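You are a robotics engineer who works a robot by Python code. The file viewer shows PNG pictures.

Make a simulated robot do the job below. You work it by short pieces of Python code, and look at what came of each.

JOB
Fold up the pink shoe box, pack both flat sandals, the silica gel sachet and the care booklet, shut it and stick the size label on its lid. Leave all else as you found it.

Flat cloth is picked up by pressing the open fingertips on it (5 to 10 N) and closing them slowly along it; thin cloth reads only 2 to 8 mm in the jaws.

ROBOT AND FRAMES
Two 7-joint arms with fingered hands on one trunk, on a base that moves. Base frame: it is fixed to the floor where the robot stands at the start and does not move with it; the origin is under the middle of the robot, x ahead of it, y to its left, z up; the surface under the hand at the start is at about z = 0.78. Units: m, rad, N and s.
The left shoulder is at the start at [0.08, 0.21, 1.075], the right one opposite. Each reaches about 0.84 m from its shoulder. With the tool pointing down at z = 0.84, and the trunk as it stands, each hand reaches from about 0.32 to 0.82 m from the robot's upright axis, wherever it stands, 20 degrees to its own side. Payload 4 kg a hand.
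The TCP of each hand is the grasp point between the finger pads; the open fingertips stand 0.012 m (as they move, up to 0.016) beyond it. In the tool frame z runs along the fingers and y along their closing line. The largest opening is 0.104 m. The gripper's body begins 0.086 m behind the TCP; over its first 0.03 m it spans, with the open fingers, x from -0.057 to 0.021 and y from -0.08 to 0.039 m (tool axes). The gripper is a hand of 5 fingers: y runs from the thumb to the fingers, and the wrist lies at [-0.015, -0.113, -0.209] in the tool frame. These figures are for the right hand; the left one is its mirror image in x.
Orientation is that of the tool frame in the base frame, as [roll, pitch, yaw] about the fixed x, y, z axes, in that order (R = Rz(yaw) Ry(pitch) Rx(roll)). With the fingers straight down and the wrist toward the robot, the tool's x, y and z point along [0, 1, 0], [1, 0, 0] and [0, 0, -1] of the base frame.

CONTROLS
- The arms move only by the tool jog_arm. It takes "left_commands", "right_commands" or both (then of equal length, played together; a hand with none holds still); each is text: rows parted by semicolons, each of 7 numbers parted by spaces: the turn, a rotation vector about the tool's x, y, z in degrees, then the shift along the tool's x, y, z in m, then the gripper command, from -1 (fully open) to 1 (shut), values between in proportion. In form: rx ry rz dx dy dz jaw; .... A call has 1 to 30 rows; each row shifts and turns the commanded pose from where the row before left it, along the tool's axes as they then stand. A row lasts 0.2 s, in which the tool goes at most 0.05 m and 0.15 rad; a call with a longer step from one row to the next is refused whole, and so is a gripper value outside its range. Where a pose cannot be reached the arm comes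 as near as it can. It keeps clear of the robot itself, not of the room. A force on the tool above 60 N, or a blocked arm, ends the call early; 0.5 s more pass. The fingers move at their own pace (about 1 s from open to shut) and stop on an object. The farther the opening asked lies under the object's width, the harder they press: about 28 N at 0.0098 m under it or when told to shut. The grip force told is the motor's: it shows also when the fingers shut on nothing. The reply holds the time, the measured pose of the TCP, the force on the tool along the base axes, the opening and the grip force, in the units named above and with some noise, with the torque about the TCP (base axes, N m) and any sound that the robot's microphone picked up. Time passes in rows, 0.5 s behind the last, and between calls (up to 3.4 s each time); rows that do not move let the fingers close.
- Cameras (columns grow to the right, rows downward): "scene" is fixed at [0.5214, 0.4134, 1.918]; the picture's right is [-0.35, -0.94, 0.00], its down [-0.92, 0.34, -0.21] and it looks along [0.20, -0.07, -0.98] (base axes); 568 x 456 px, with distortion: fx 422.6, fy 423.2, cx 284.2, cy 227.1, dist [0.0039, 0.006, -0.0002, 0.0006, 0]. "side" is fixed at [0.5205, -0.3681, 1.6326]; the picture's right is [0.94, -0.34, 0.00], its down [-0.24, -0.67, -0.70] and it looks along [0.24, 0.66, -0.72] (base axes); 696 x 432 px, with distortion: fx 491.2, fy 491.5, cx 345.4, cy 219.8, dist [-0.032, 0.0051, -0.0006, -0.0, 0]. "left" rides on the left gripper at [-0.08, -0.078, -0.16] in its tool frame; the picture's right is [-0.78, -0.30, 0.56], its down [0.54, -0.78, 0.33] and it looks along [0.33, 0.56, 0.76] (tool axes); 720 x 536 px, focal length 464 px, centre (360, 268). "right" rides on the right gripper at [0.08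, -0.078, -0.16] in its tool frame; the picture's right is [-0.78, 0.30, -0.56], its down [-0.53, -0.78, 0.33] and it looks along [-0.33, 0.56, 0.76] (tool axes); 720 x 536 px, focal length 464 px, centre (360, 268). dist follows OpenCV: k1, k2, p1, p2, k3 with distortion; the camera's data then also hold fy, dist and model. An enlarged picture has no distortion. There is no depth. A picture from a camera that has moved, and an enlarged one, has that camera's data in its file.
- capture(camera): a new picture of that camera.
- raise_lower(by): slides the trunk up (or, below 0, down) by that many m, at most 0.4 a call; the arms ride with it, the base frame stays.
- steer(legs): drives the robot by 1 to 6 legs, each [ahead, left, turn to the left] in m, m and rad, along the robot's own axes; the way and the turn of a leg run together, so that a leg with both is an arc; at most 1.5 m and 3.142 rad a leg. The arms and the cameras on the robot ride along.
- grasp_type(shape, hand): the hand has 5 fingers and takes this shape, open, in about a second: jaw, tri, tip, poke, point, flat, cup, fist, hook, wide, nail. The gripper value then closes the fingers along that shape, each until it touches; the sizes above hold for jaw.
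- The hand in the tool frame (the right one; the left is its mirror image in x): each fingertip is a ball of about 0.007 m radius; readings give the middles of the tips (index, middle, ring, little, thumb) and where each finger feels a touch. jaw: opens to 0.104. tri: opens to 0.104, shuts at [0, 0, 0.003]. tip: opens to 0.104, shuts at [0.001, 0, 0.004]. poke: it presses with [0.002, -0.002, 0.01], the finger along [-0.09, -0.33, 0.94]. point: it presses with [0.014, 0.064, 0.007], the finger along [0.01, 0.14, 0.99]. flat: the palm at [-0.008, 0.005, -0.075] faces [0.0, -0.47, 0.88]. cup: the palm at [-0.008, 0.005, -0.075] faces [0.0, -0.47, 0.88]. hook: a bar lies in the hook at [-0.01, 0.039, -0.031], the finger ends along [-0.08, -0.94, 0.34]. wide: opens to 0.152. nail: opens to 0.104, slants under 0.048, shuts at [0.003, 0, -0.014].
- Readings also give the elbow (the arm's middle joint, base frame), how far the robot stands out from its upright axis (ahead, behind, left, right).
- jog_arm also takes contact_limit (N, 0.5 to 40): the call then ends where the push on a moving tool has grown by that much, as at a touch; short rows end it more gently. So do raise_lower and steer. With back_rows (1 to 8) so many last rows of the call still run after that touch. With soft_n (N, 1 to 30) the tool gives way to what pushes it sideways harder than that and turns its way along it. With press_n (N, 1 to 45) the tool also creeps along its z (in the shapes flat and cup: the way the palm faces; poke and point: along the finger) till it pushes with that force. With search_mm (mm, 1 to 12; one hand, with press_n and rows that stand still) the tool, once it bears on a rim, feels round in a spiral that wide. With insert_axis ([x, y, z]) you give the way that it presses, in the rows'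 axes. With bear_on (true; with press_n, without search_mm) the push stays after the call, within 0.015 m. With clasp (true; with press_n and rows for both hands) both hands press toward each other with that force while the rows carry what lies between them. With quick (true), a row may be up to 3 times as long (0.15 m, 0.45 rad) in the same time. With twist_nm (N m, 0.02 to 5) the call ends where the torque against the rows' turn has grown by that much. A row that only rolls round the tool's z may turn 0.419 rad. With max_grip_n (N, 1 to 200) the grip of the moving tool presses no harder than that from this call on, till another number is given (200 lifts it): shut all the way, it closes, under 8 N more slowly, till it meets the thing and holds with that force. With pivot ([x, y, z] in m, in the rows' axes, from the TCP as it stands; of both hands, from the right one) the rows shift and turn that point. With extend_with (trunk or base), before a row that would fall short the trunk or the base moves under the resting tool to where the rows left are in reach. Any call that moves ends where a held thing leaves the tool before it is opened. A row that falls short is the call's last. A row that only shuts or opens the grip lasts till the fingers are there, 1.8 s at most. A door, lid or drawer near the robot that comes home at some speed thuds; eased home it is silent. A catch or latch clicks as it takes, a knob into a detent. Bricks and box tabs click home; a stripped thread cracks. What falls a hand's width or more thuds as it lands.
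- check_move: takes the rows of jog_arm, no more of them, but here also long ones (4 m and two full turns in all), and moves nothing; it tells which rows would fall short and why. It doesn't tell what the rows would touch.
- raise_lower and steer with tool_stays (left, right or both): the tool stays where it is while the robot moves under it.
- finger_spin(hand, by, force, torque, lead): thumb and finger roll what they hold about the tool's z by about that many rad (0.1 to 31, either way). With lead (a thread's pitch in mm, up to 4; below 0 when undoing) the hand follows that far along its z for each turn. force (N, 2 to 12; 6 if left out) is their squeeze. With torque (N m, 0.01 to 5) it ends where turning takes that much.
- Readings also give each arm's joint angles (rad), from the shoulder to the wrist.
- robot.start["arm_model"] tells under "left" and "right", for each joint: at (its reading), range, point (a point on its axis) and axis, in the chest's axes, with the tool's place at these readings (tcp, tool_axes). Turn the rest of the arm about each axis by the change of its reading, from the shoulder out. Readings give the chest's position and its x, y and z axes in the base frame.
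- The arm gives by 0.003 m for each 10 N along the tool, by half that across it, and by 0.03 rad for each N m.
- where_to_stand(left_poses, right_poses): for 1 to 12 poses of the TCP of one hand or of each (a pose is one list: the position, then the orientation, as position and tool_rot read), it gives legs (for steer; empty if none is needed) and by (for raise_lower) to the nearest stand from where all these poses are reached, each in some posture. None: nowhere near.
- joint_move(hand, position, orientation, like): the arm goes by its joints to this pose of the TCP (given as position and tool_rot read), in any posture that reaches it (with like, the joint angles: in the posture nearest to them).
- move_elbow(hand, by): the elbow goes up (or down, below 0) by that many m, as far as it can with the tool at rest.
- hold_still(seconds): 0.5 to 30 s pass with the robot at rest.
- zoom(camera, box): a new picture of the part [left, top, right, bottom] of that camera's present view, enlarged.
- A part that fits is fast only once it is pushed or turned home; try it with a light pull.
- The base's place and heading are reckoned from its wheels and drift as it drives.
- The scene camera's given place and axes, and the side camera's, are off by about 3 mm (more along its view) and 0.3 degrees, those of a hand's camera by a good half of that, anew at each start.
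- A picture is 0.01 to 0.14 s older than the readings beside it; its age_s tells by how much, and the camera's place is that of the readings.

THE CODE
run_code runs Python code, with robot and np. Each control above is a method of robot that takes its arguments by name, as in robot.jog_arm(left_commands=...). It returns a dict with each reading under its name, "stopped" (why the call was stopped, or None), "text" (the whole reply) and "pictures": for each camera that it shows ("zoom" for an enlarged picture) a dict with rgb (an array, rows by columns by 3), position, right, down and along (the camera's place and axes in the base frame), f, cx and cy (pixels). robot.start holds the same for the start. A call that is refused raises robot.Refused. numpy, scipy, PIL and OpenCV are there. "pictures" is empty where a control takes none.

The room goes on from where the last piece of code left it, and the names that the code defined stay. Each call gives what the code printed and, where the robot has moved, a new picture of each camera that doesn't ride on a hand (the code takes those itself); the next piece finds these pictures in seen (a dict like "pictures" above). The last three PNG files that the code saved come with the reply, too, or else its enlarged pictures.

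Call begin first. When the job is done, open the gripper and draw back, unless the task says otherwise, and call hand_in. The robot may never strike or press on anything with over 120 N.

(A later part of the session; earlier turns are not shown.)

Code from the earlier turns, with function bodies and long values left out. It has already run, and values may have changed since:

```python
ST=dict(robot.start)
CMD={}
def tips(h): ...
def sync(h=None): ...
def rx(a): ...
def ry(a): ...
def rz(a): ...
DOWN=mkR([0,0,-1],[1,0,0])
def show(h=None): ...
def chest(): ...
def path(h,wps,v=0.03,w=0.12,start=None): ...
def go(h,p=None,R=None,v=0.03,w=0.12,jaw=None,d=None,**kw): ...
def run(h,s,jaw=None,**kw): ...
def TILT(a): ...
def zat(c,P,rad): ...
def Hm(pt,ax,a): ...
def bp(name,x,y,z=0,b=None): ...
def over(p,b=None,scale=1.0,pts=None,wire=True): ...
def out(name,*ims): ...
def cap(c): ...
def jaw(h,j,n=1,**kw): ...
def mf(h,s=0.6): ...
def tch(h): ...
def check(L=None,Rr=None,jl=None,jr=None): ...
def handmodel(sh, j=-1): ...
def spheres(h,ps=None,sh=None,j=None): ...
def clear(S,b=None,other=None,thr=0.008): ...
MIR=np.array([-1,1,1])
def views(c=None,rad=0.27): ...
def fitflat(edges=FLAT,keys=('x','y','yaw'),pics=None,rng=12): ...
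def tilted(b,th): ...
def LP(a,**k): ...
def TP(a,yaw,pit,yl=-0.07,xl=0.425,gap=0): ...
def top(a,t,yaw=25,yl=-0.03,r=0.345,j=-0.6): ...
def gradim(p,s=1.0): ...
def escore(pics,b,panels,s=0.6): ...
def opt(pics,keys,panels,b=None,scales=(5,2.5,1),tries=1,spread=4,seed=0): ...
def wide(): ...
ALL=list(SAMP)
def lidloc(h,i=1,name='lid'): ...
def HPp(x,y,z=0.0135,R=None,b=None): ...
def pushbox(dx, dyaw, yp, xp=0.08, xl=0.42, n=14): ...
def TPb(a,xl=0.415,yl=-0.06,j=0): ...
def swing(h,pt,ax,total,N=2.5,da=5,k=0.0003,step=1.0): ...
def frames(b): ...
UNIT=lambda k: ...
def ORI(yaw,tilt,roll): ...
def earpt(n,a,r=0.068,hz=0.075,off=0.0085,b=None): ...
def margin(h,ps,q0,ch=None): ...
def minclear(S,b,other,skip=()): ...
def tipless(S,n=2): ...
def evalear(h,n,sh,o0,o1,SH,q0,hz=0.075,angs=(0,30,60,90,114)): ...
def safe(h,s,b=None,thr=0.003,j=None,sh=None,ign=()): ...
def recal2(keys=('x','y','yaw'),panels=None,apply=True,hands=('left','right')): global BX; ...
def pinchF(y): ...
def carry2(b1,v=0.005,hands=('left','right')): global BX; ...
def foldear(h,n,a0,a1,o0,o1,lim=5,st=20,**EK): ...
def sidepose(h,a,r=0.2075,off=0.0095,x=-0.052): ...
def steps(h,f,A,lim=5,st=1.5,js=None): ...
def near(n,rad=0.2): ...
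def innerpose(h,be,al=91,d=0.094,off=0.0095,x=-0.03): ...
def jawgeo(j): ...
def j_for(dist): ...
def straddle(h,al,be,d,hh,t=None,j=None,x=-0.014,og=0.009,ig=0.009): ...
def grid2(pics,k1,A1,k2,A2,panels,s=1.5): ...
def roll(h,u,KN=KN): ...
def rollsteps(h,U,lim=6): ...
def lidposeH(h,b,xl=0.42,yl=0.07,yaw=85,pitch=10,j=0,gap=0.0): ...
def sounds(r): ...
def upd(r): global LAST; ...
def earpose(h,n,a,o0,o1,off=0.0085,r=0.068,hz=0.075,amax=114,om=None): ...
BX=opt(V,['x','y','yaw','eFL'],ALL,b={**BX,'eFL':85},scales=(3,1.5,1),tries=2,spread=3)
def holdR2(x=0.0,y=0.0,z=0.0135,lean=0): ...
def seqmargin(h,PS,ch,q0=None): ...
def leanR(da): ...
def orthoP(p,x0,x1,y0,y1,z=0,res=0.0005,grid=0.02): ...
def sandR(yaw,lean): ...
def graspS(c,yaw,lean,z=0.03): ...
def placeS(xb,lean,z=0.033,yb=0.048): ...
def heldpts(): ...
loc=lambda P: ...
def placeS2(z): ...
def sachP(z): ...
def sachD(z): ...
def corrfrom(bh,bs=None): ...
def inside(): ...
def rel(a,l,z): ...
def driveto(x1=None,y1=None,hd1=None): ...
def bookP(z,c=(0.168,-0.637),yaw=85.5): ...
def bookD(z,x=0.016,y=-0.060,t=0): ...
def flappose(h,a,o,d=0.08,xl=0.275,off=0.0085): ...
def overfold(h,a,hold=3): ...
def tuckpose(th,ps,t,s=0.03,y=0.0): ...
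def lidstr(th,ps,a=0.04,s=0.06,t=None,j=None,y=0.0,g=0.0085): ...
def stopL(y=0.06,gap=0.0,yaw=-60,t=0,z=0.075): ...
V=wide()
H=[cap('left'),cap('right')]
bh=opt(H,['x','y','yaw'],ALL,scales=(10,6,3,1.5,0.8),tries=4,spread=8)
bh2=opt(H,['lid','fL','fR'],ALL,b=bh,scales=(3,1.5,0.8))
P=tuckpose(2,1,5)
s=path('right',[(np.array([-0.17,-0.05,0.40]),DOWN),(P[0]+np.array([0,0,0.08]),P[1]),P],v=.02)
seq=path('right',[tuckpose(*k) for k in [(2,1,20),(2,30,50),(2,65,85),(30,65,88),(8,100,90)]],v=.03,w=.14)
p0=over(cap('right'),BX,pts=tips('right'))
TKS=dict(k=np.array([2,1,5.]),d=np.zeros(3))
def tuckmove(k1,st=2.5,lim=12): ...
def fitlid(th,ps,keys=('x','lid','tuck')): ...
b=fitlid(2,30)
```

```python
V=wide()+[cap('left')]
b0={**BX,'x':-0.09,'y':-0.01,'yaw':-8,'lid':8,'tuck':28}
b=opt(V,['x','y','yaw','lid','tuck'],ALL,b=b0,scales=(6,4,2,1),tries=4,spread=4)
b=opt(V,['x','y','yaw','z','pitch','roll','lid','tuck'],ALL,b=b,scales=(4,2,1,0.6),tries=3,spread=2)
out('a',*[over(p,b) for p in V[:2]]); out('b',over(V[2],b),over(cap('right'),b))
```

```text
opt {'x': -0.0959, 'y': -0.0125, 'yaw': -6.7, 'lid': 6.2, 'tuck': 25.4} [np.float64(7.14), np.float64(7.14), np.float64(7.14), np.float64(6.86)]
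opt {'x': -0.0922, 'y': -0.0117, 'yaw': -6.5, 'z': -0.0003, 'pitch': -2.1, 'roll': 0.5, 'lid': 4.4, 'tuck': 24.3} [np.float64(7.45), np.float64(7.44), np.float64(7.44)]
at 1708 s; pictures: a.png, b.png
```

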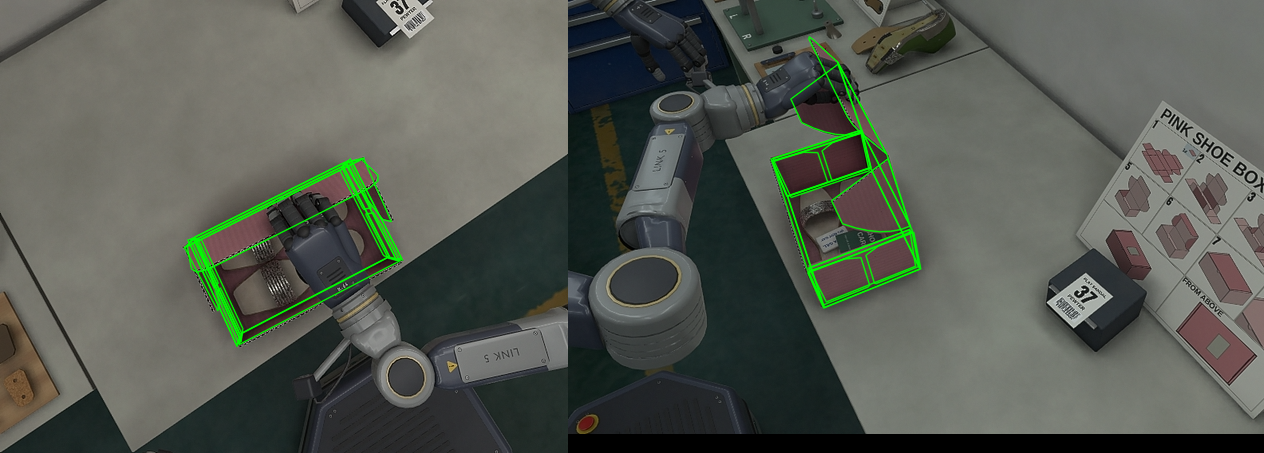

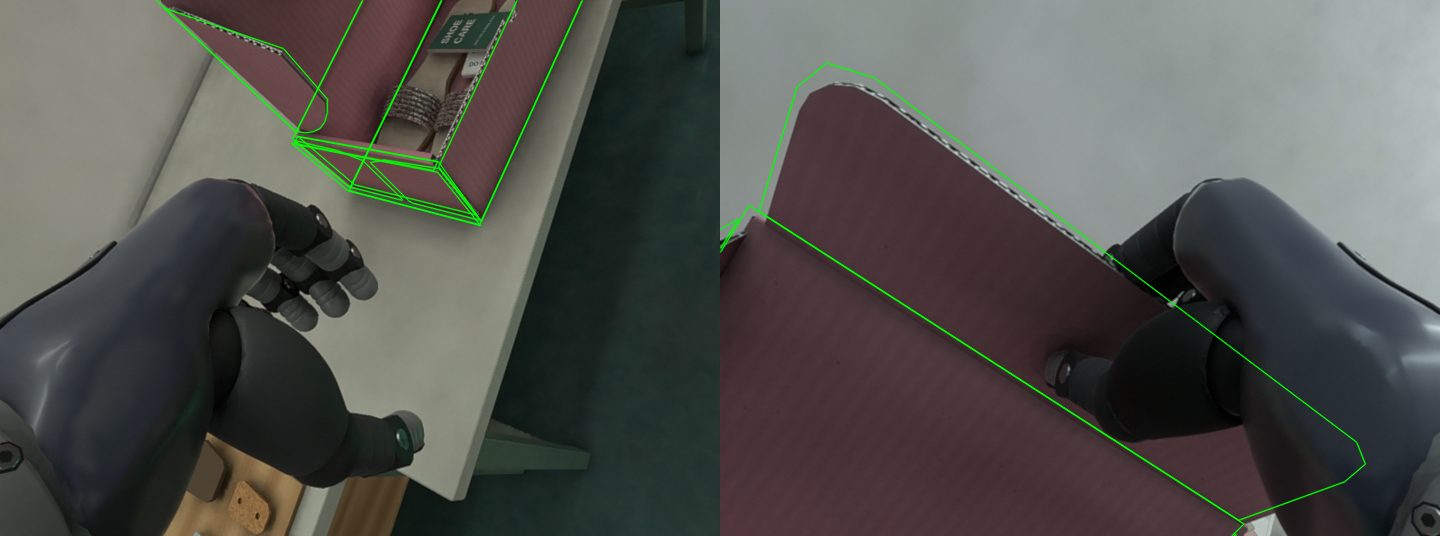

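```python
BX.update(x=-0.0959,y=-0.0125,yaw=-6.7,lid=6.2,tuck=25.4)
def H4(ps): H=np.eye(4); H[:3,:3]=ps[1]; H[:3,3]=ps[0]; return H
def rebase():
    global REL,PIN
    REL=np.linalg.inv(frames(BX)['tuck'])@H4(CMD['right']); PIN=(REL@np.array([0,0,0.003,1]))[:3]; TKS['k']=np.array([BX['lid'],BX['tuck'],0.]); TKS['d']=np.zeros(3); print('pin',PIN)
def tuckpose2(th,ps,de):
    E=frames({**BX,'lid':th,'tuck':ps})['tuck']@Hm(PIN,[0,-1,0],de)@REL; return (E[:3,3],E[:3,:3])
tuckpose1=tuckpose; tuckpose=tuckpose2
rebase()
for k in [(6.2,25.4,0),(12,58,0),(30,62,-22),(8,98,-36)]:
    p,R=tuckpose(*k); print(k,np.round(p,3),'tilt',np.degrees(np.arccos(-R[2,2])).round(1),clear(spheres('right',(p,R)),{**BX,'lid':k[0],'tuck':k[1]},spheres('left'),thr=-0.002))
for k in [(7,35,0),(9,46,0),(12,58,0)]:
    if not tuckmove(k): break
def fitlid(th,ps,keys=('x','y','yaw','lid','tuck')):
    V=wide()+[cap('left')]; b=opt(V,list(keys),ALL,b={**BX,'lid':th,'tuck':ps},scales=(5,3,1.5,0.8),tries=3,spread=4); out('a',*[over(p,b) for p in V[:2]]); out('b',over(V[2],b),over(cap('right'),b)); return b
b=fitlid(12,58)
```

```text
pin [ 0.4044  0.0012 -0.0008]
(6.2, 25.4, 0) [-0.043 -0.018  0.313] tilt 50.0 {}
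(12, 58, 0) [-0.074 -0.014  0.293] tilt 88.2 {}
(30, 62, -22) [-0.127 -0.008  0.262] tilt 88.2 {}
(8, 98, -36) [-0.063 -0.015  0.277] tilt 88.2 {}
[ 7. 35.  0.] [-1.37  0.3   2.06] [-0.33  0.27  0.01] 0.0 right_touch: [[0.0051, 0.002, 0.0032], [-0.0096, 0.0001, 0.002], [-0.0265, -0.0014, -0.0021], [-0.042, 0.0012, -0.013], [-0.0004, -0.0033, 0.0041]] None
[ 9. 46.  0.] [-1.28 -0.41  0.17] [-0.28  0.35 -0.08] 0.0 right_touch: [[0.0043, 0.0025, 0.0016], [-0.0097, -0.0004, 0.0021], [-0.0269, -0.001, -0.0013], [-0.0418, 0.0009, -0.0135], [0.0001, -0.0026, 0.0044]] None
[12. 58.  0.] [-0.48  0.13  0.11] [-0.35  0.27 -0.07] 0.0 right_touch: [[0.0049, 0.0022, 0.0022], [-0.0102, -0.0003, 0.0021], [-0.0264, -0.0009, -0.0019], [-0.0432, 0.0011, -0.0133], [-0.0003, -0.0035, 0.004]] None
opt {'x': -0.0913, 'y': -0.0147, 'yaw': -8.0, 'lid': 13.1, 'tuck': 53.7} [np.float64(6.24), np.float64(6.24), np.float64(5.97)]
at 1714 s; pictures: scene, side, a.png, b.png
```

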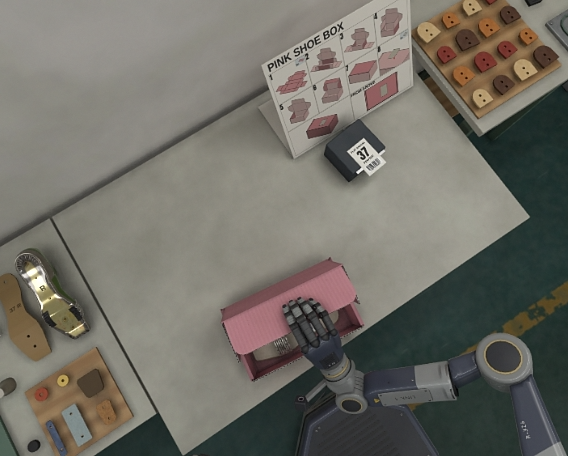

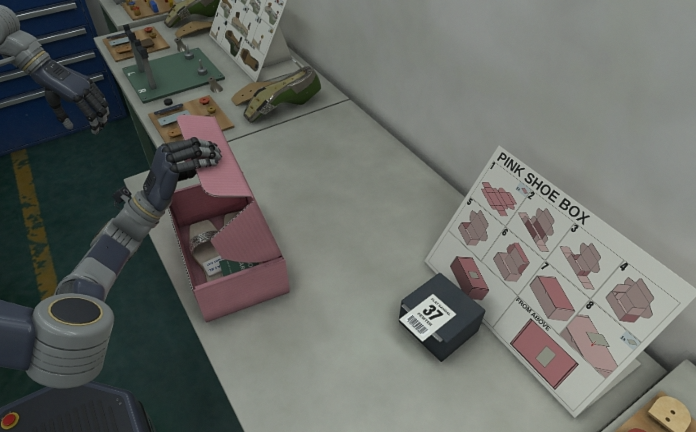

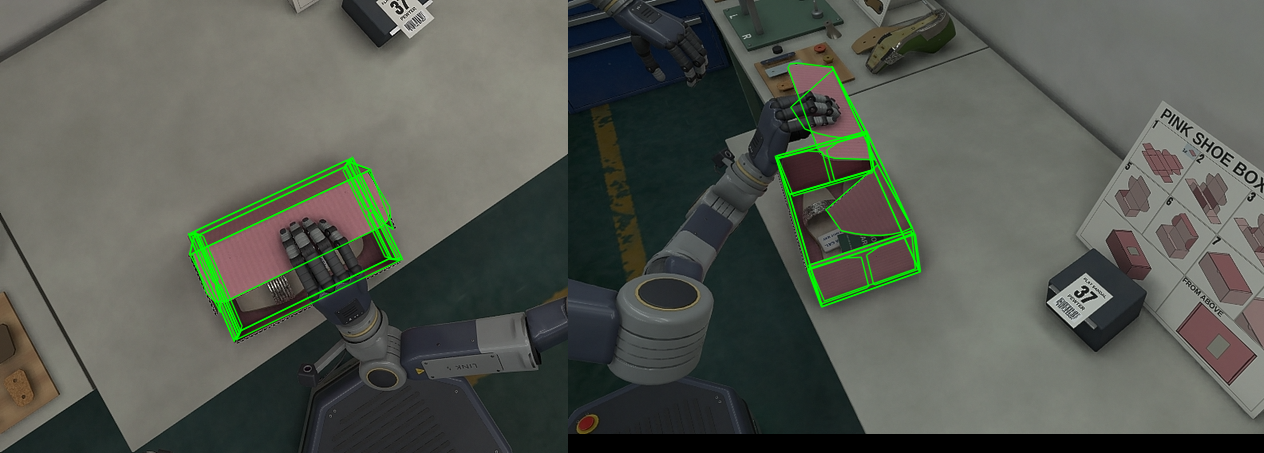

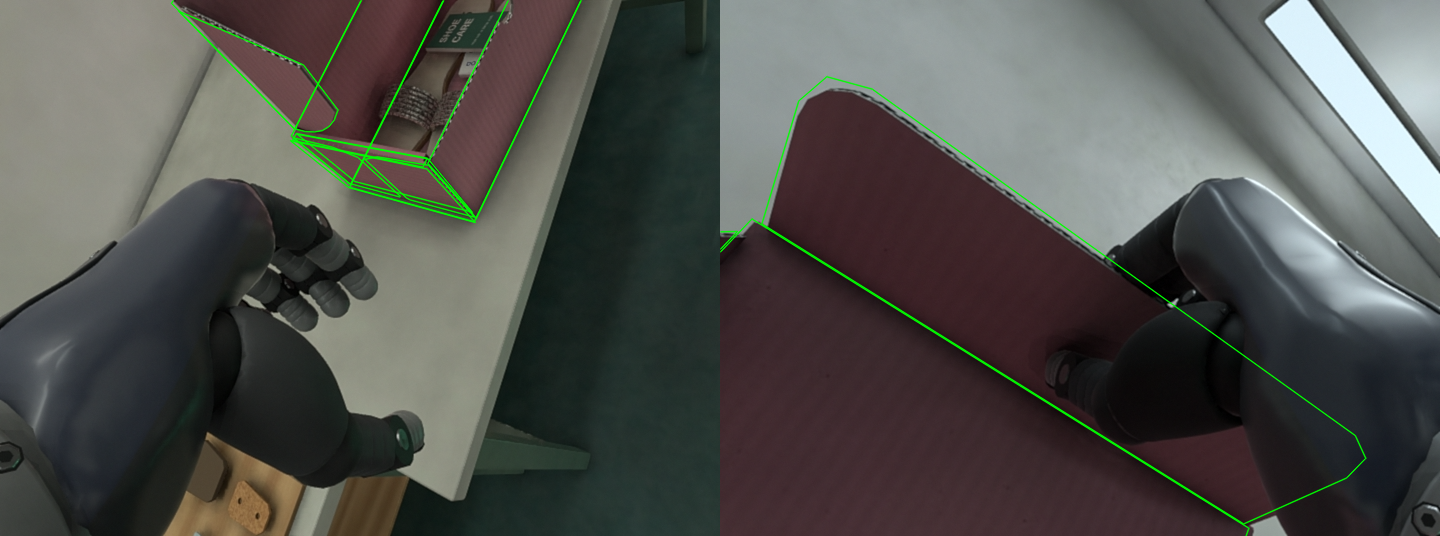

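```python
BX.update({k:b[k] for k in('x','y','yaw','lid','tuck')}); rebase()
TKS['d']=np.array([0,0,-0.001])
for k in [(13,62,-8),(17,64,-14),(22,64,-19),(27,64,-24),(31,64,-28)]:
    if not tuckmove(k,st=1.2,lim=15): break
b=fitlid(*TKS['k'][:2])
out('c',*[zat('scene',bp('floor',0.06,s_*0.137,0.11),0.06)['rgb'] for s_ in (1,-1)],zat('left',bp('floor',0.06,0.137,0.11),0.06)['rgb'])
```

```text
pin [0.4063 0.0033 0.0009]
[13. 62. -8.] [-1.52 -0.61  4.69] [-0.35  0.08 -0.04] 0.0 right_touch: [[0.0051, 0.0026, 0.0029], [-0.0094, 0.0001, 0.003], [-0.0274, -0.0005, -0.0006], [-0.0426, 0.0009, -0.014], [-0.0008, -0.0022, 0.0036]] None
[ 17.  64. -14.] [-1.85 -0.38  5.66] [-0.26  0.03 -0.06] 0.0 right_touch: [[0.0059, 0.001, 0.003], [-0.0095, -0.0001, 0.0023], [-0.027, -0.0013, 0.0], [-0.0416, 0.0001, -0.0136], [-0.0006, -0.0024, 0.0026]] None
[ 22.  64. -19.] [-1.54 -0.12  5.77] [-0.23 -0.02 -0.09] 0.0 right_touch: [[0.0064, 0.0017, 0.0043], [-0.0105, 0.0013, 0.0037], [-0.0268, -0.0007, 0.0001], [-0.0417, -0.0006, -0.0132], [-0.0007, -0.003, 0.003]] None
[ 27.  64. -24.] [-2.65 -0.35  6.76] [-0.19 -0.04 -0.07] 0.0 right_touch: [[0.006, 0.0025, 0.0037], [-0.0109, 0.0008, 0.0044], [-0.0282, -0.0006, -0.0006], [-0.0429, -0.0023, -0.0124], [-0.0006, -0.0007, 0.0029]] None
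[ 31.  64. -28.] [-2.41 -1.1   6.14] [-0.13 -0.04 -0.08] 0.0 right_touch: [[0.0064, 0.0013, 0.0038], [-0.0107, 0.0008, 0.0039], [-0.027, -0.0014, 0.0005], [-0.0423, -0.0029, -0.0126], [0.001, -0.0022, 0.0022]] None
opt {'x': -0.0901, 'y': -0.0146, 'yaw': -7.6, 'lid': 31.3, 'tuck': 58.6} [np.float64(5.5), np.float64(5.5), np.float64(5.5)]
at 1724 s; pictures: scene, side, a.png, b.png, c.png
```

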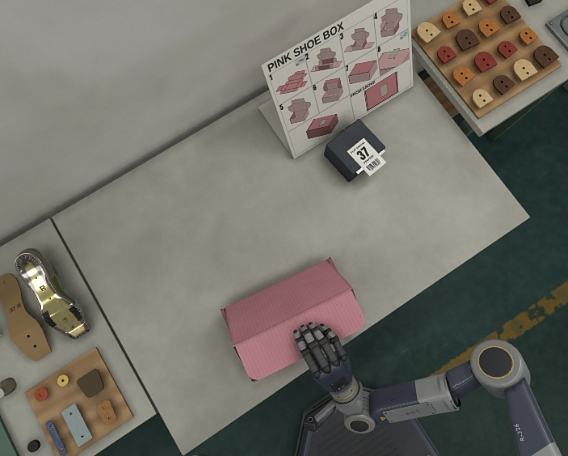

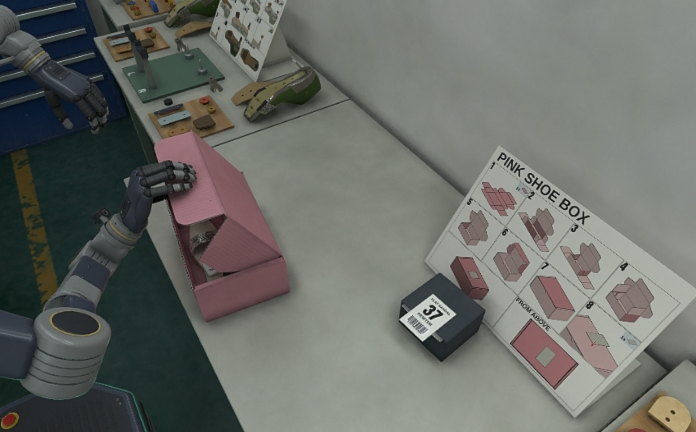

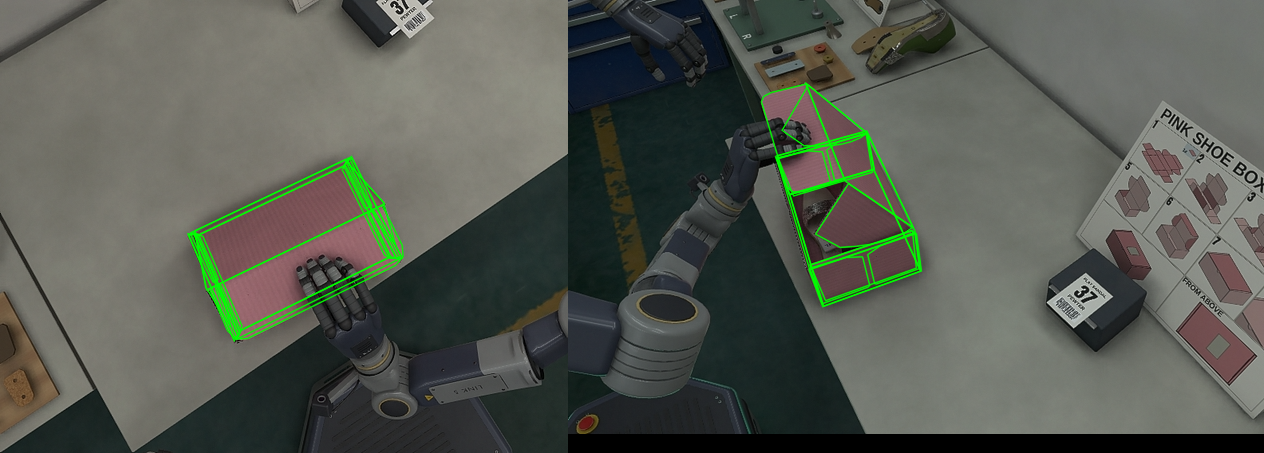

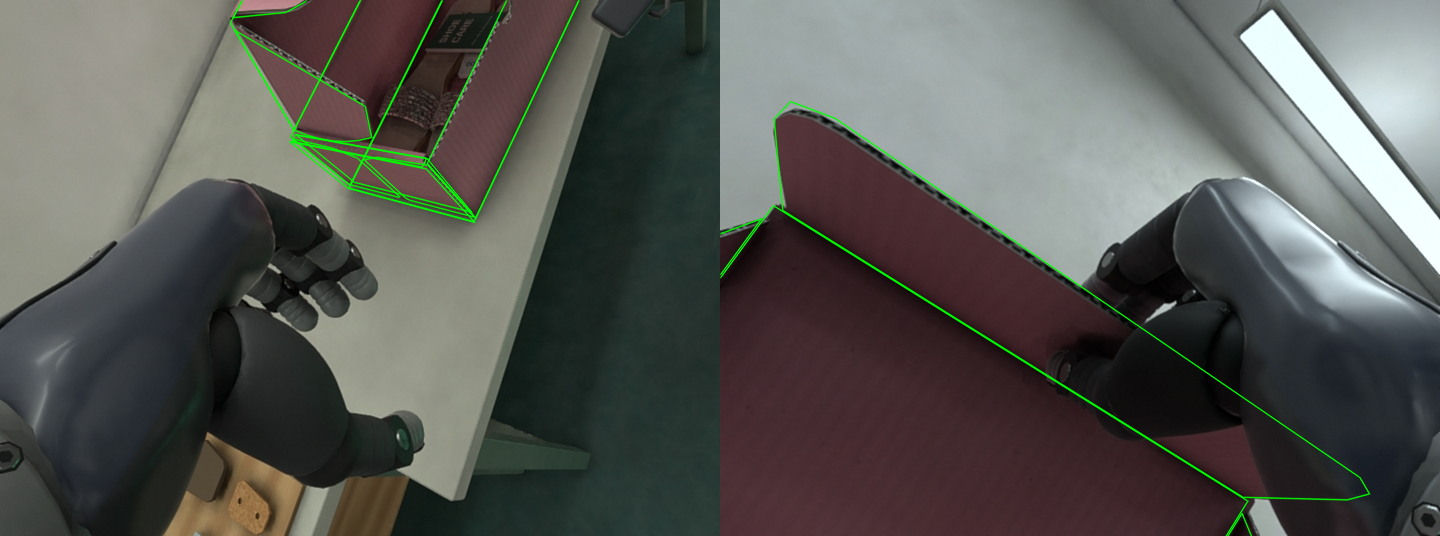

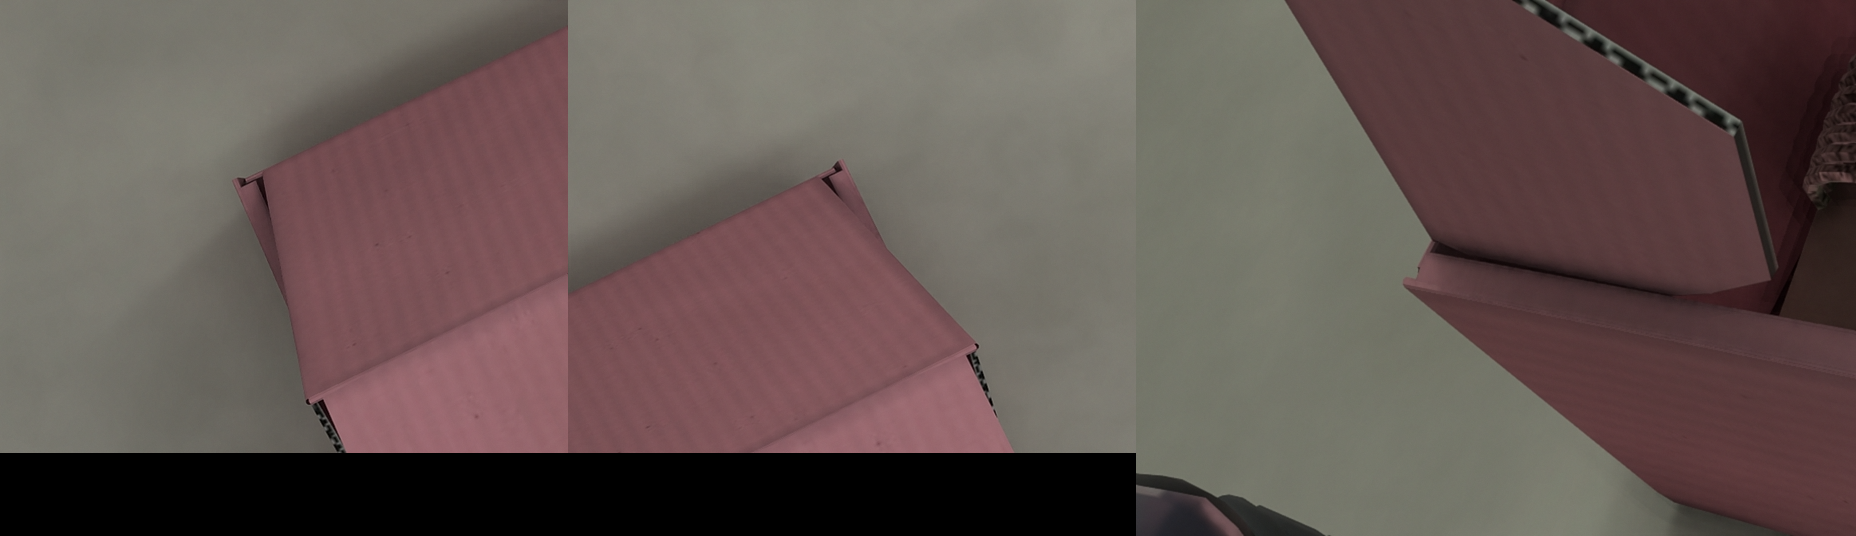

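```python
BX.update({k:b[k] for k in('x','y','yaw','lid','tuck')}); rebase()
for k in [(24,72,-6),(17,85,-12),(11,98,-18)]:
    if not tuckmove(k,st=1.5,lim=15): break
b=fitlid(*TKS['k'][:2])
```

```text
pin [0.4065 0.0033 0.0043]
[24. 72. -6.] [-4.05 -0.18  7.11] [-0.13 -0.05 -0.08] 0.0 right_touch: [[0.0058, 0.0013, 0.0043], [-0.0111, 0.0012, 0.0039], [-0.0266, -0.0008, 0.0012], [-0.0432, -0.0019, -0.0116], [0.0003, -0.0019, 0.0015]] None
[ 17.  85. -12.] [-2.42  1.03  7.72] [-0.09 -0.06 -0.02] 0.0 right_touch: [[0.0065, 0.0013, 0.004], [-0.0107, 0.0012, 0.0044], [-0.0278, 0.0008, 0.0], [-0.0418, -0.0018, -0.0116], [0.0005, -0.001, 0.0017]] None
[ 11.  98. -18.] [-3.09  0.56  8.4 ] [-0.09 -0.09 -0.06] 0.0 right_touch: [[0.0055, 0.0018, 0.0042], [-0.0105, 0.0011, 0.0043], [-0.0281, -0.0001, 0.0008], [-0.0419, -0.0031, -0.0112], [-0.0001, -0.001, 0.0021]] None
opt {'x': -0.0876, 'y': -0.0124, 'yaw': -7.2, 'lid': 11.8, 'tuck': 91.2} [np.float64(5.65), np.float64(5.65), np.float64(5.65)]
at 1732 s; pictures: scene, side, a.png, b.png
```

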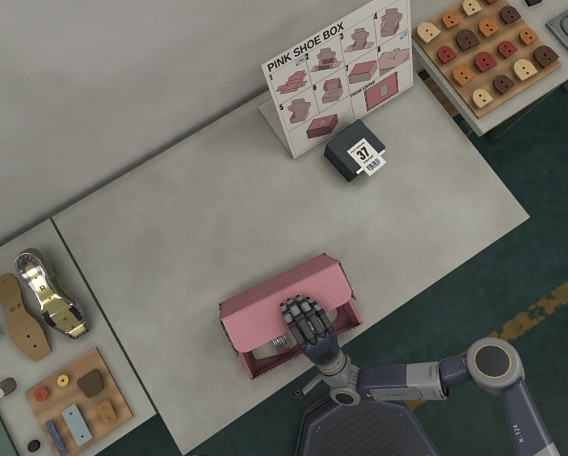

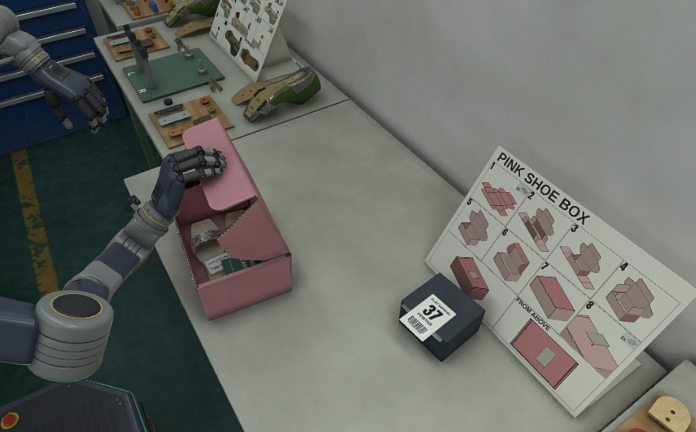

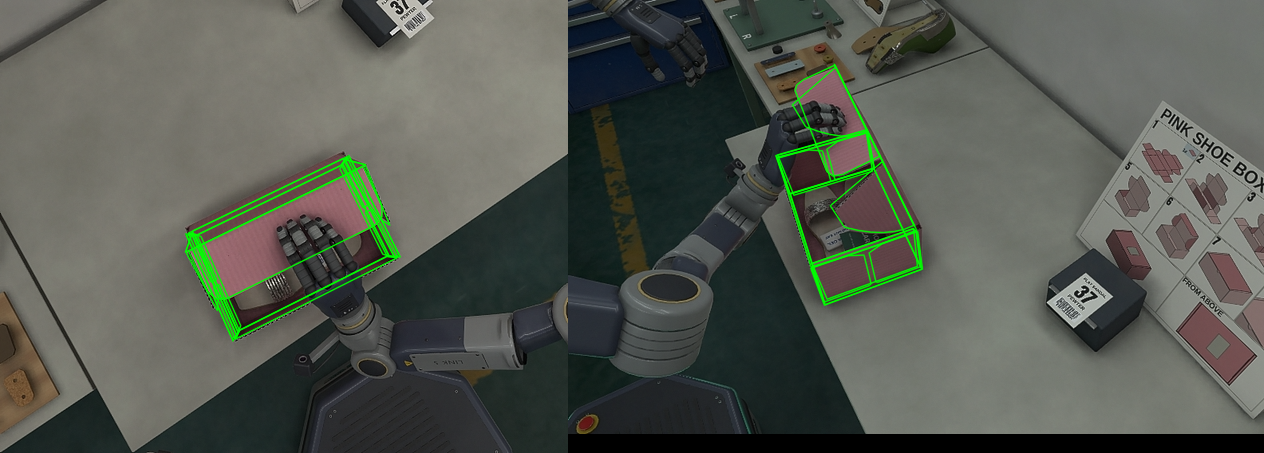

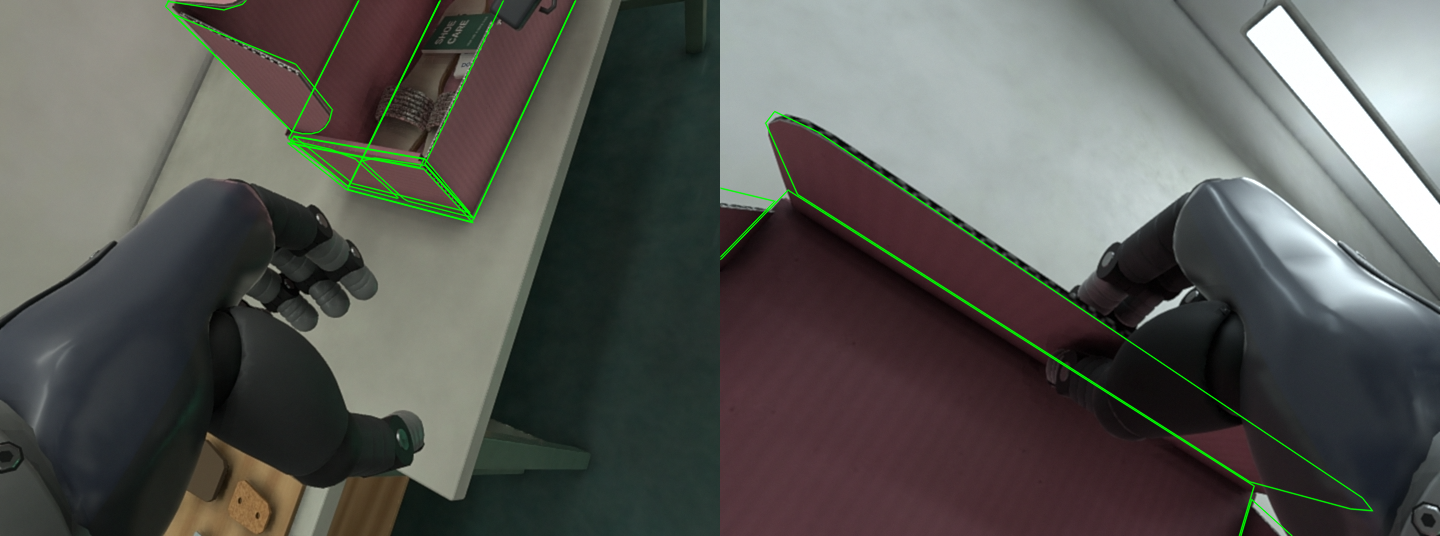

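```python
for k in [(13,85,-8),(12,72,4),(11,62,12)]:
    tuckmove(k,st=2,lim=15)
    if mf('right')[2]<0.8: break
jaw('right',-0.1,4); print(mf('right'),tch('right'))
p,R=CMD['right']
r=go('right',d=-R[:,2]*0.04+np.array([0,0,0.012]),v=.008); r=go('right',d=-R[:,2]*0.04+np.array([0,0,0.02]),v=.015)
b=fitlid(10,60,keys=('x','y','yaw','lid','tuck','B'))
```

```text
[13. 85. -8.] [-0.56 -0.81  3.38] [-0.12 -0.02  0.02] 0.0 right_touch: [[0.0061, 0.0024, 0.0046], [-0.0112, 0.0006, 0.0042], [-0.0272, -0.0012, -0.0003], [-0.0437, -0.0022, -0.012], [0.0, -0.0015, 0.001]] None
[12. 72.  4.] [ 0.4  -0.02  0.66] [-0.1   0.04  0.04] 0.0 right_touch: [[0.0059, 0.0005, 0.0034], [-0.012, -0.0006, 0.0045], [-0.0284, -0.001, -0.0009], [-0.0435, -0.0022, -0.0115], [-0.0008, -0.0019, 0.0028]] None
[-0.18  0.13  0.02] None
right p [-0.1118 -0.0145  0.2964] err [ 0.6 -1.2  0.5] 0.2deg F [ 0.7 -0.7  0.7] gap 0.0573 gf 0.0 q [ 0.42  1.08 -2.    1.53 -1.17 -1.55  1.98]
right p [-0.1519 -0.012   0.3187] err [0.4 0.4 0.4] 0.1deg F [ 0.6 -0.4 -0.4] gap 0.0573 gf 0.0 q [ 0.46  1.1  -2.04  1.72 -1.18 -1.62  1.86]
opt {'x': -0.0875, 'y': -0.0124, 'yaw': -7.4, 'lid': 16.1, 'tuck': 58.2, 'B': 83.8} [np.float64(7.4), np.float64(6.76), np.float64(6.76)]
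at 1743 s; pictures: scene, side, a.png, b.png
```

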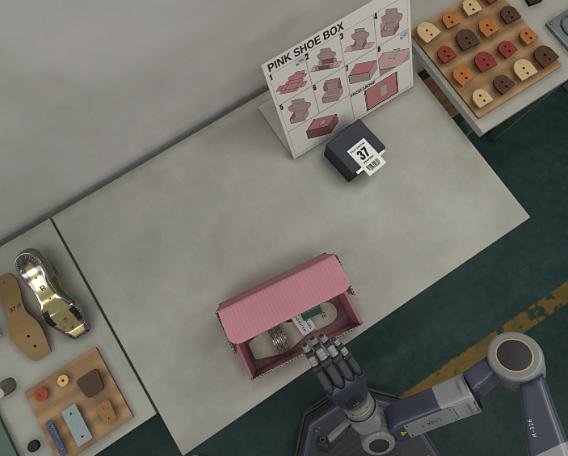

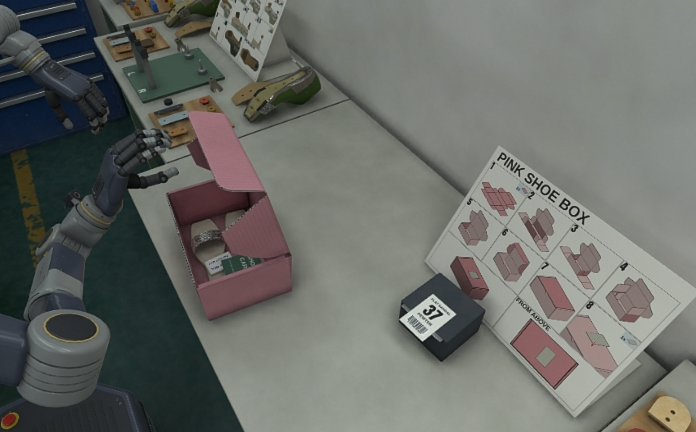

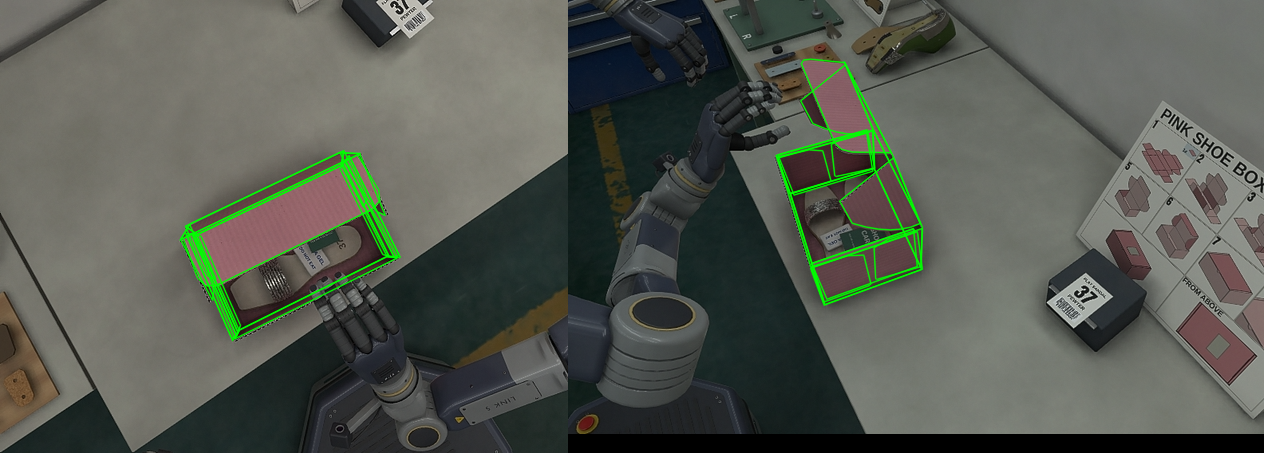

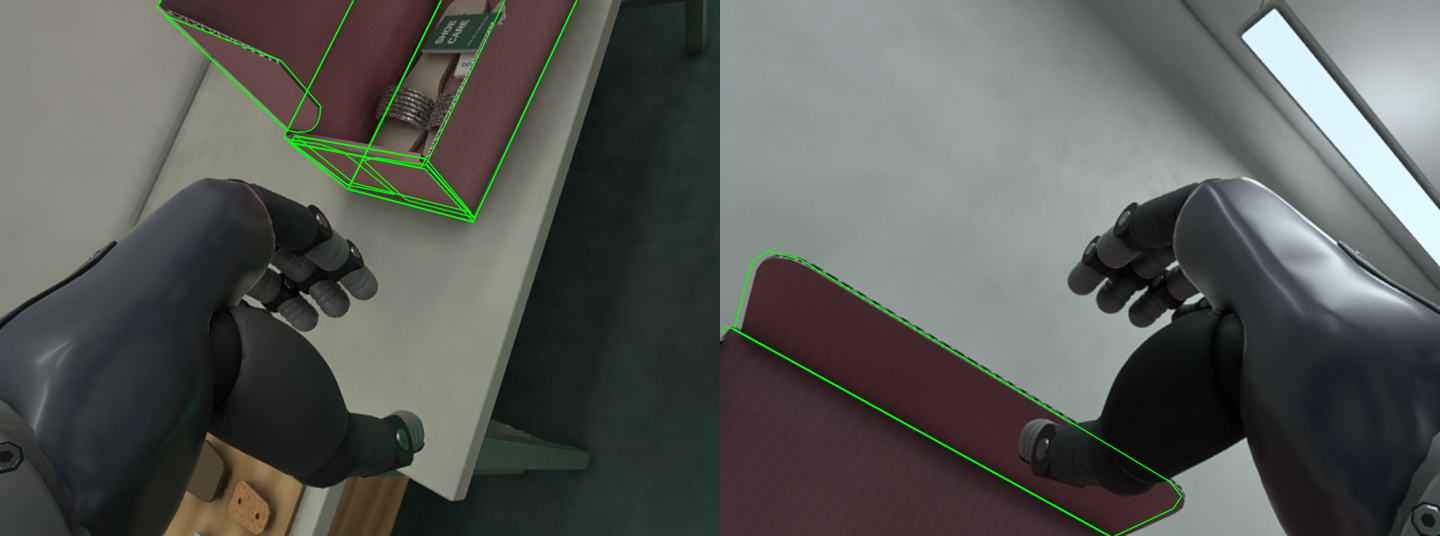

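```python
BX.update({k:b[k] for k in('x','y','yaw','lid','tuck','B')})
out('a',zat('side',bp('floor',0.0,0.137,0.05),0.085)['rgb'],zat('side',bp('floor',0.03,-0.14,0.08),0.085)['rgb'])
out('b',zat('left',bp('floor',0.04,0.14,0.09),0.08)['rgb'],zat('scene',bp('floor',-0.04,-0.135,0.03),0.07)['rgb'],zat('scene',bp('floor',-0.04,0.135,0.03),0.07)['rgb'])
```

```text
at 1743 s; pictures: a.png, b.png
```

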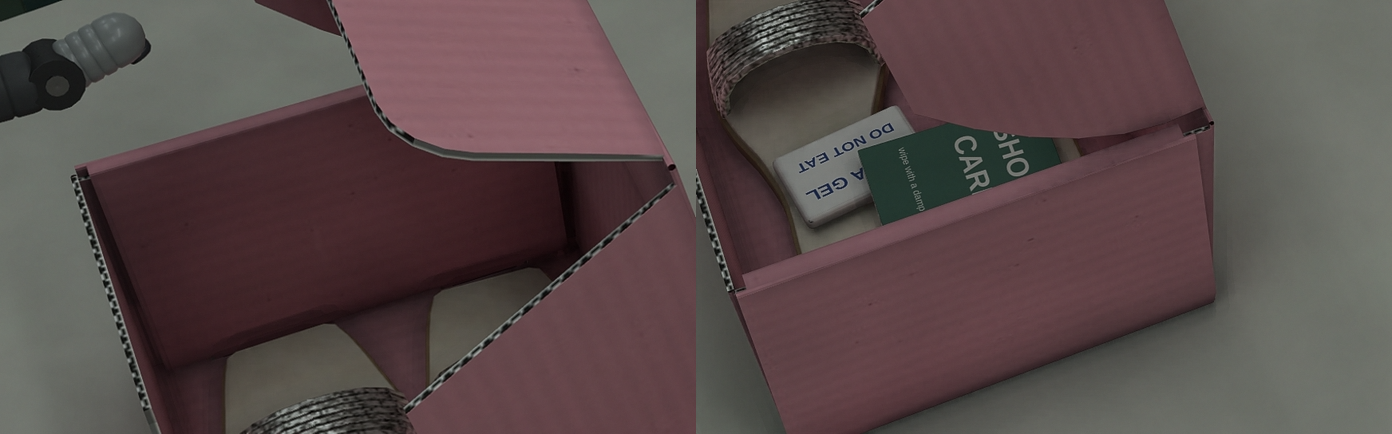

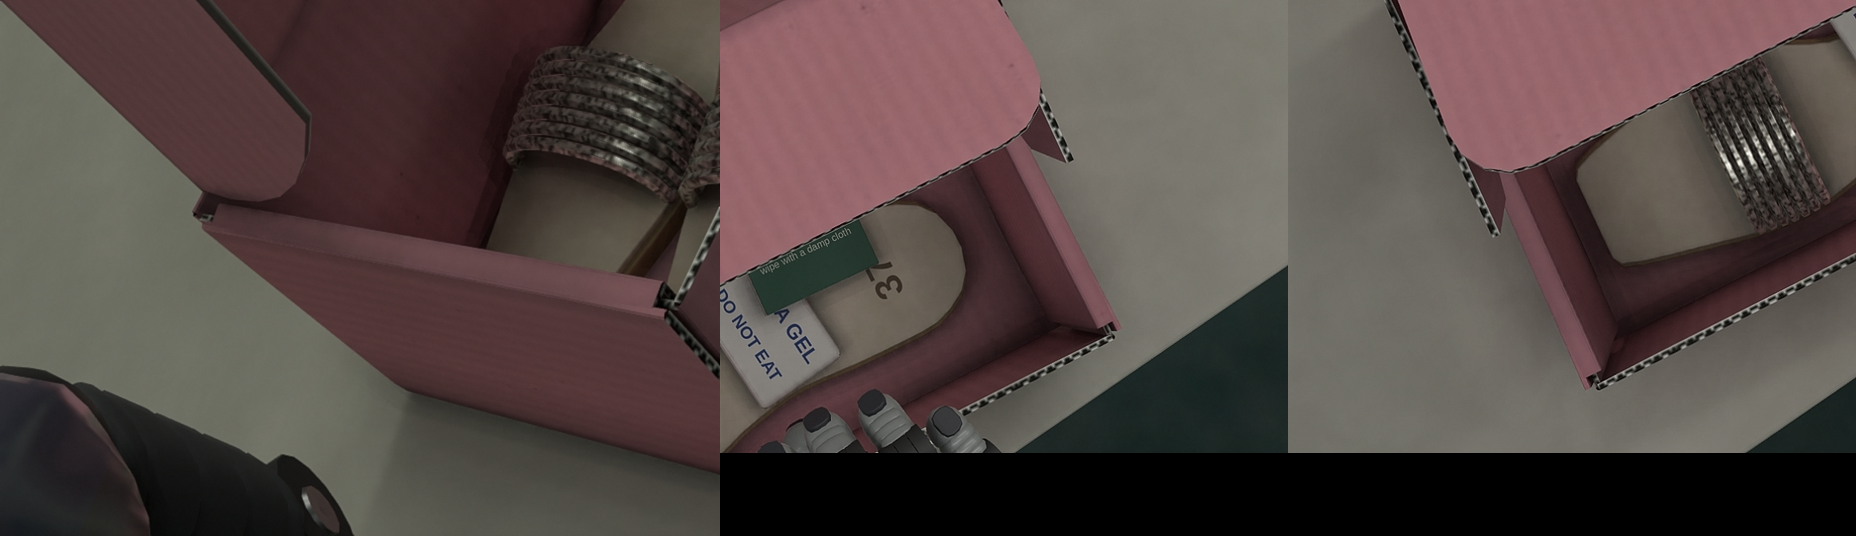

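```python
def LB(th,ps): return {**BX,'lid':th+(90-BX['B']),'tuck':ps}
def lidstr(th,ps,a=0.04,s=0.06,t=None,j=None,y=0.0,g=0.0085):
    b=LB(th,ps); A=bp('lid',0.374-a,y,-g,b); Bp=bp('tuck',0.374+s,y,-0.0095,b); v=rz(-BX['yaw'])@(A-Bp)
    if t is None: t=np.degrees(np.arctan2(v[2],v[0]))
    if j is None: j=j_for(np.linalg.norm(v))
    R=rz(BX['yaw'])@TILT(t); f,_=jawgeo(j)
    return (A-R@np.array([0,f[1],f[2]]),R),j,t
LS=[(10,58,0.025,-8,-1),(30,58,0.03,-5,-1),(45,58,0.04,-3,-1),(55,58,0.04,0,-1),(55,60,0.04,None,None),(55,80,0.04,None,None),(56,98,0.04,None,None),(67,99,0.04,None,None),(69,97,0.04,30,-1),(90,90,0.04,15,-1)]
RS=[]
for th,ps,a,t,j in LS:
    P,j,t=lidstr(th,ps,a=a,t=t,j=j); RS.append((P,j,LB(th,ps))); print(th,ps,np.round(P[0],3),round(j,2),round(t),clear(spheres('right',P,'jaw',j),LB(th,ps),thr=0.005),np.round(loc(bp('tuck',0.454,0,0,LB(th,ps)))[0],3) if False else np.round((np.linalg.inv(frames(BX)['floor'])@np.r_[bp('tuck',0.454,0,0,LB(th,ps)),1])[[0,2]],3))
print(seqmargin('right',[r[0] for r in RS],chest(),q0=[0.4,1.3,-1.3,1.5,0.8,-1.5,0.9]))
def stopL(y,yaw,t,ro=0,z=0.085,gap=0.0,j=-1):
    P=bp('B',0.0895+z,y,-0.0085-gap); R=rz(BX['yaw']+yaw)@ry(-t)@rx(ro)@DOWN
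    return (P-R@(handmodel('jaw',j)['index'][-1][:3]*MIR),R)
res=[]
for y in (0.07,0.09,0.11):
  for yaw in (-45,-60,-75):
    for t in (-10,0,12):
      for ro in (-15,0,15):
        ps=stopL(y,yaw,t,ro); S=tipless(spheres('left',ps,'jaw',-1)); c=[]
        for P,j,bb in (RS[3],RS[6],RS[7]): c.append(minclear(S,bb,spheres('right',P,'jaw',j)))
        m,_=margin('left',ps,ST['left_joint angles'],chest())
        res.append(((y,yaw,t,ro),min(c,key=lambda k:k[1]),round(m,2)))
res=[r for r in res if r[2]>0.15]; res.sort(key=lambda r:-r[1][1])
for r in res[:12]: print(r)
```

```text
10 58 [-0.062 -0.016  0.271] -1 -8 {'index/lid': 1, 'index/tuck': 2, 'middle/lid': 0, 'ring/lid': 2, 'thumb/tuck': 3} [-0.003  0.312]
30 58 [-0.109 -0.01   0.249] -1 -5 {'index/lid': 1, 'middle/lid': 0, 'ring/lid': 3, 'thumb/tuck': 3} [-0.066  0.264]
45 58 [-0.134 -0.006  0.219] -1 -3 {'index/lid': 1, 'middle/lid': 0, 'ring/lid': 3, 'thumb/tuck': -2} [-0.101  0.216]
55 58 [-0.15  -0.004  0.199] -1 0 {'index/lid': 1, 'middle/lid': 0, 'ring/lid': 4} [-0.116  0.179]
55 60 [-0.139 -0.006  0.198] -0.58 0 {'index/lid': 1, 'middle/lid': 0, 'ring/lid': 4, 'thumb/tuck': 3} [-0.115  0.176]
55 80 [-0.136 -0.006  0.189] -0.45 13 {'index/lid': 1, 'middle/lid': 0, 'ring/lid': 3, 'thumb/tuck': 2} [-0.099  0.154]
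56 98 [-0.131 -0.007  0.179] -0.28 25 {'index/lid': 1, 'middle/lid': 0, 'ring/lid': 3, 'thumb/tuck': 2} [-0.079  0.136]
67 99 [-0.141 -0.006  0.15 ] -0.27 37 {'index/lid': 1, 'middle/lid': 0, 'ring/lid': 3, 'thumb/tuck': 2} [-0.08  0.1 ]
69 97 [-0.162 -0.003  0.141] -1 30 {'index/lid': 1, 'middle/lid': 0, 'ring/lid': 3} [-0.082  0.095]
90 90 [-0.179 -0.001  0.107] -1 15 {'index/lid': 1, 'middle/lid': 0, 'ring/lid': 4} [-0.074  0.029]
[0.49 0.49 0.52 0.53 0.55 0.55 0.53 0.58 0.61 0.56]
((0.09, -45, -10, 0), ('index/B', -6), np.float64(0.23))
((0.11, -45, -10, 0), ('index/B', -6), np.float64(0.21))
((0.07, -45, -10, 0), ('thumb/lid', -7), np.float64(0.23))
((0.07, -45, 0, 0), ('index/B', -9), np.float64(0.49))
((0.07, -60, -10, 15), ('index/B', -9), np.float64(0.45))
((0.09, -45, 0, 0), ('index/B', -9), np.float64(0.48))
((0.09, -60, -10, 15), ('index/B', -9), np.float64(0.45))
((0.11, -45, 0, 0), ('index/B', -9), np.float64(0.46))
((0.11, -60, -10, 15), ('index/B', -9), np.float64(0.45))
((0.07, -45, 12, 0), ('index/lid', -10), np.float64(0.62))
((0.07, -60, 0, 15), ('index/lid', -10), np.float64(0.58))
((0.07, -60, 12, 15), ('index/lid', -10), np.float64(0.62))
at 1743 s; pictures: none, as the robot has not moved
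```

```python
jaw('right',-1,3)
P0,_,_=lidstr(10,58,a=0.022,t=-8,j=-1,g=0.014)
s=path('right',[(np.array([-0.17,-0.012,0.38]),rz(BX['yaw'])@TILT(35)),(P0[0]+np.array([0.0,0,0.085]),P0[1]),P0],v=.02,w=.1); assert safe('right',s); run('right',s)
def phase1(th): 
    return lidstr(th,58,a=np.interp(th,[10,30,45],[0.024,0.03,0.04]),t=np.interp(th,[10,30,45,55],[-8,-6,-7,0]),j=-1)[0]
ok=steps('right',phase1,[10,20,32,45],lim=6,st=1.2); print(ok)
b=fitlid(45+6,58,keys=('x','y','yaw','lid','tuck','B'))
```

```text
CLOSE {'thumb/tuck': 1}
right p [-0.0556 -0.0191  0.2764] err [ 1.1 -2.7  1.2] 0.3deg F [ 0.5 -0.8 -1.3] gap 0.0957 gf 0.0 q [ 0.04  1.35 -0.84  1.01  0.57 -1.65  0.74]
20 [ 1.02 -0.48  0.62] right_touch: [[0.0064, 0.0474, 0.0069], -, -, -, [0.0028, -0.0439, -0.0289]]
STOPPED stopped in row 10 (right hand): the force on the tool changed by as much as was asked; the commanded pose now lies on the row's line, as far along as the tool got
32 [-0.12  0.45  4.03] right_touch: [[0.0058, 0.0507, 0.0059], -, -, -, [0.0017, -0.043, -0.0259]]
False
opt {'x': -0.0853, 'y': -0.0134, 'yaw': -7.6, 'lid': 24.5, 'tuck': 56.7, 'B': 89.8} [np.float64(5.58), np.float64(5.58), np.float64(5.58)]
at 1763 s; pictures: scene, side, a.png, b.png
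```

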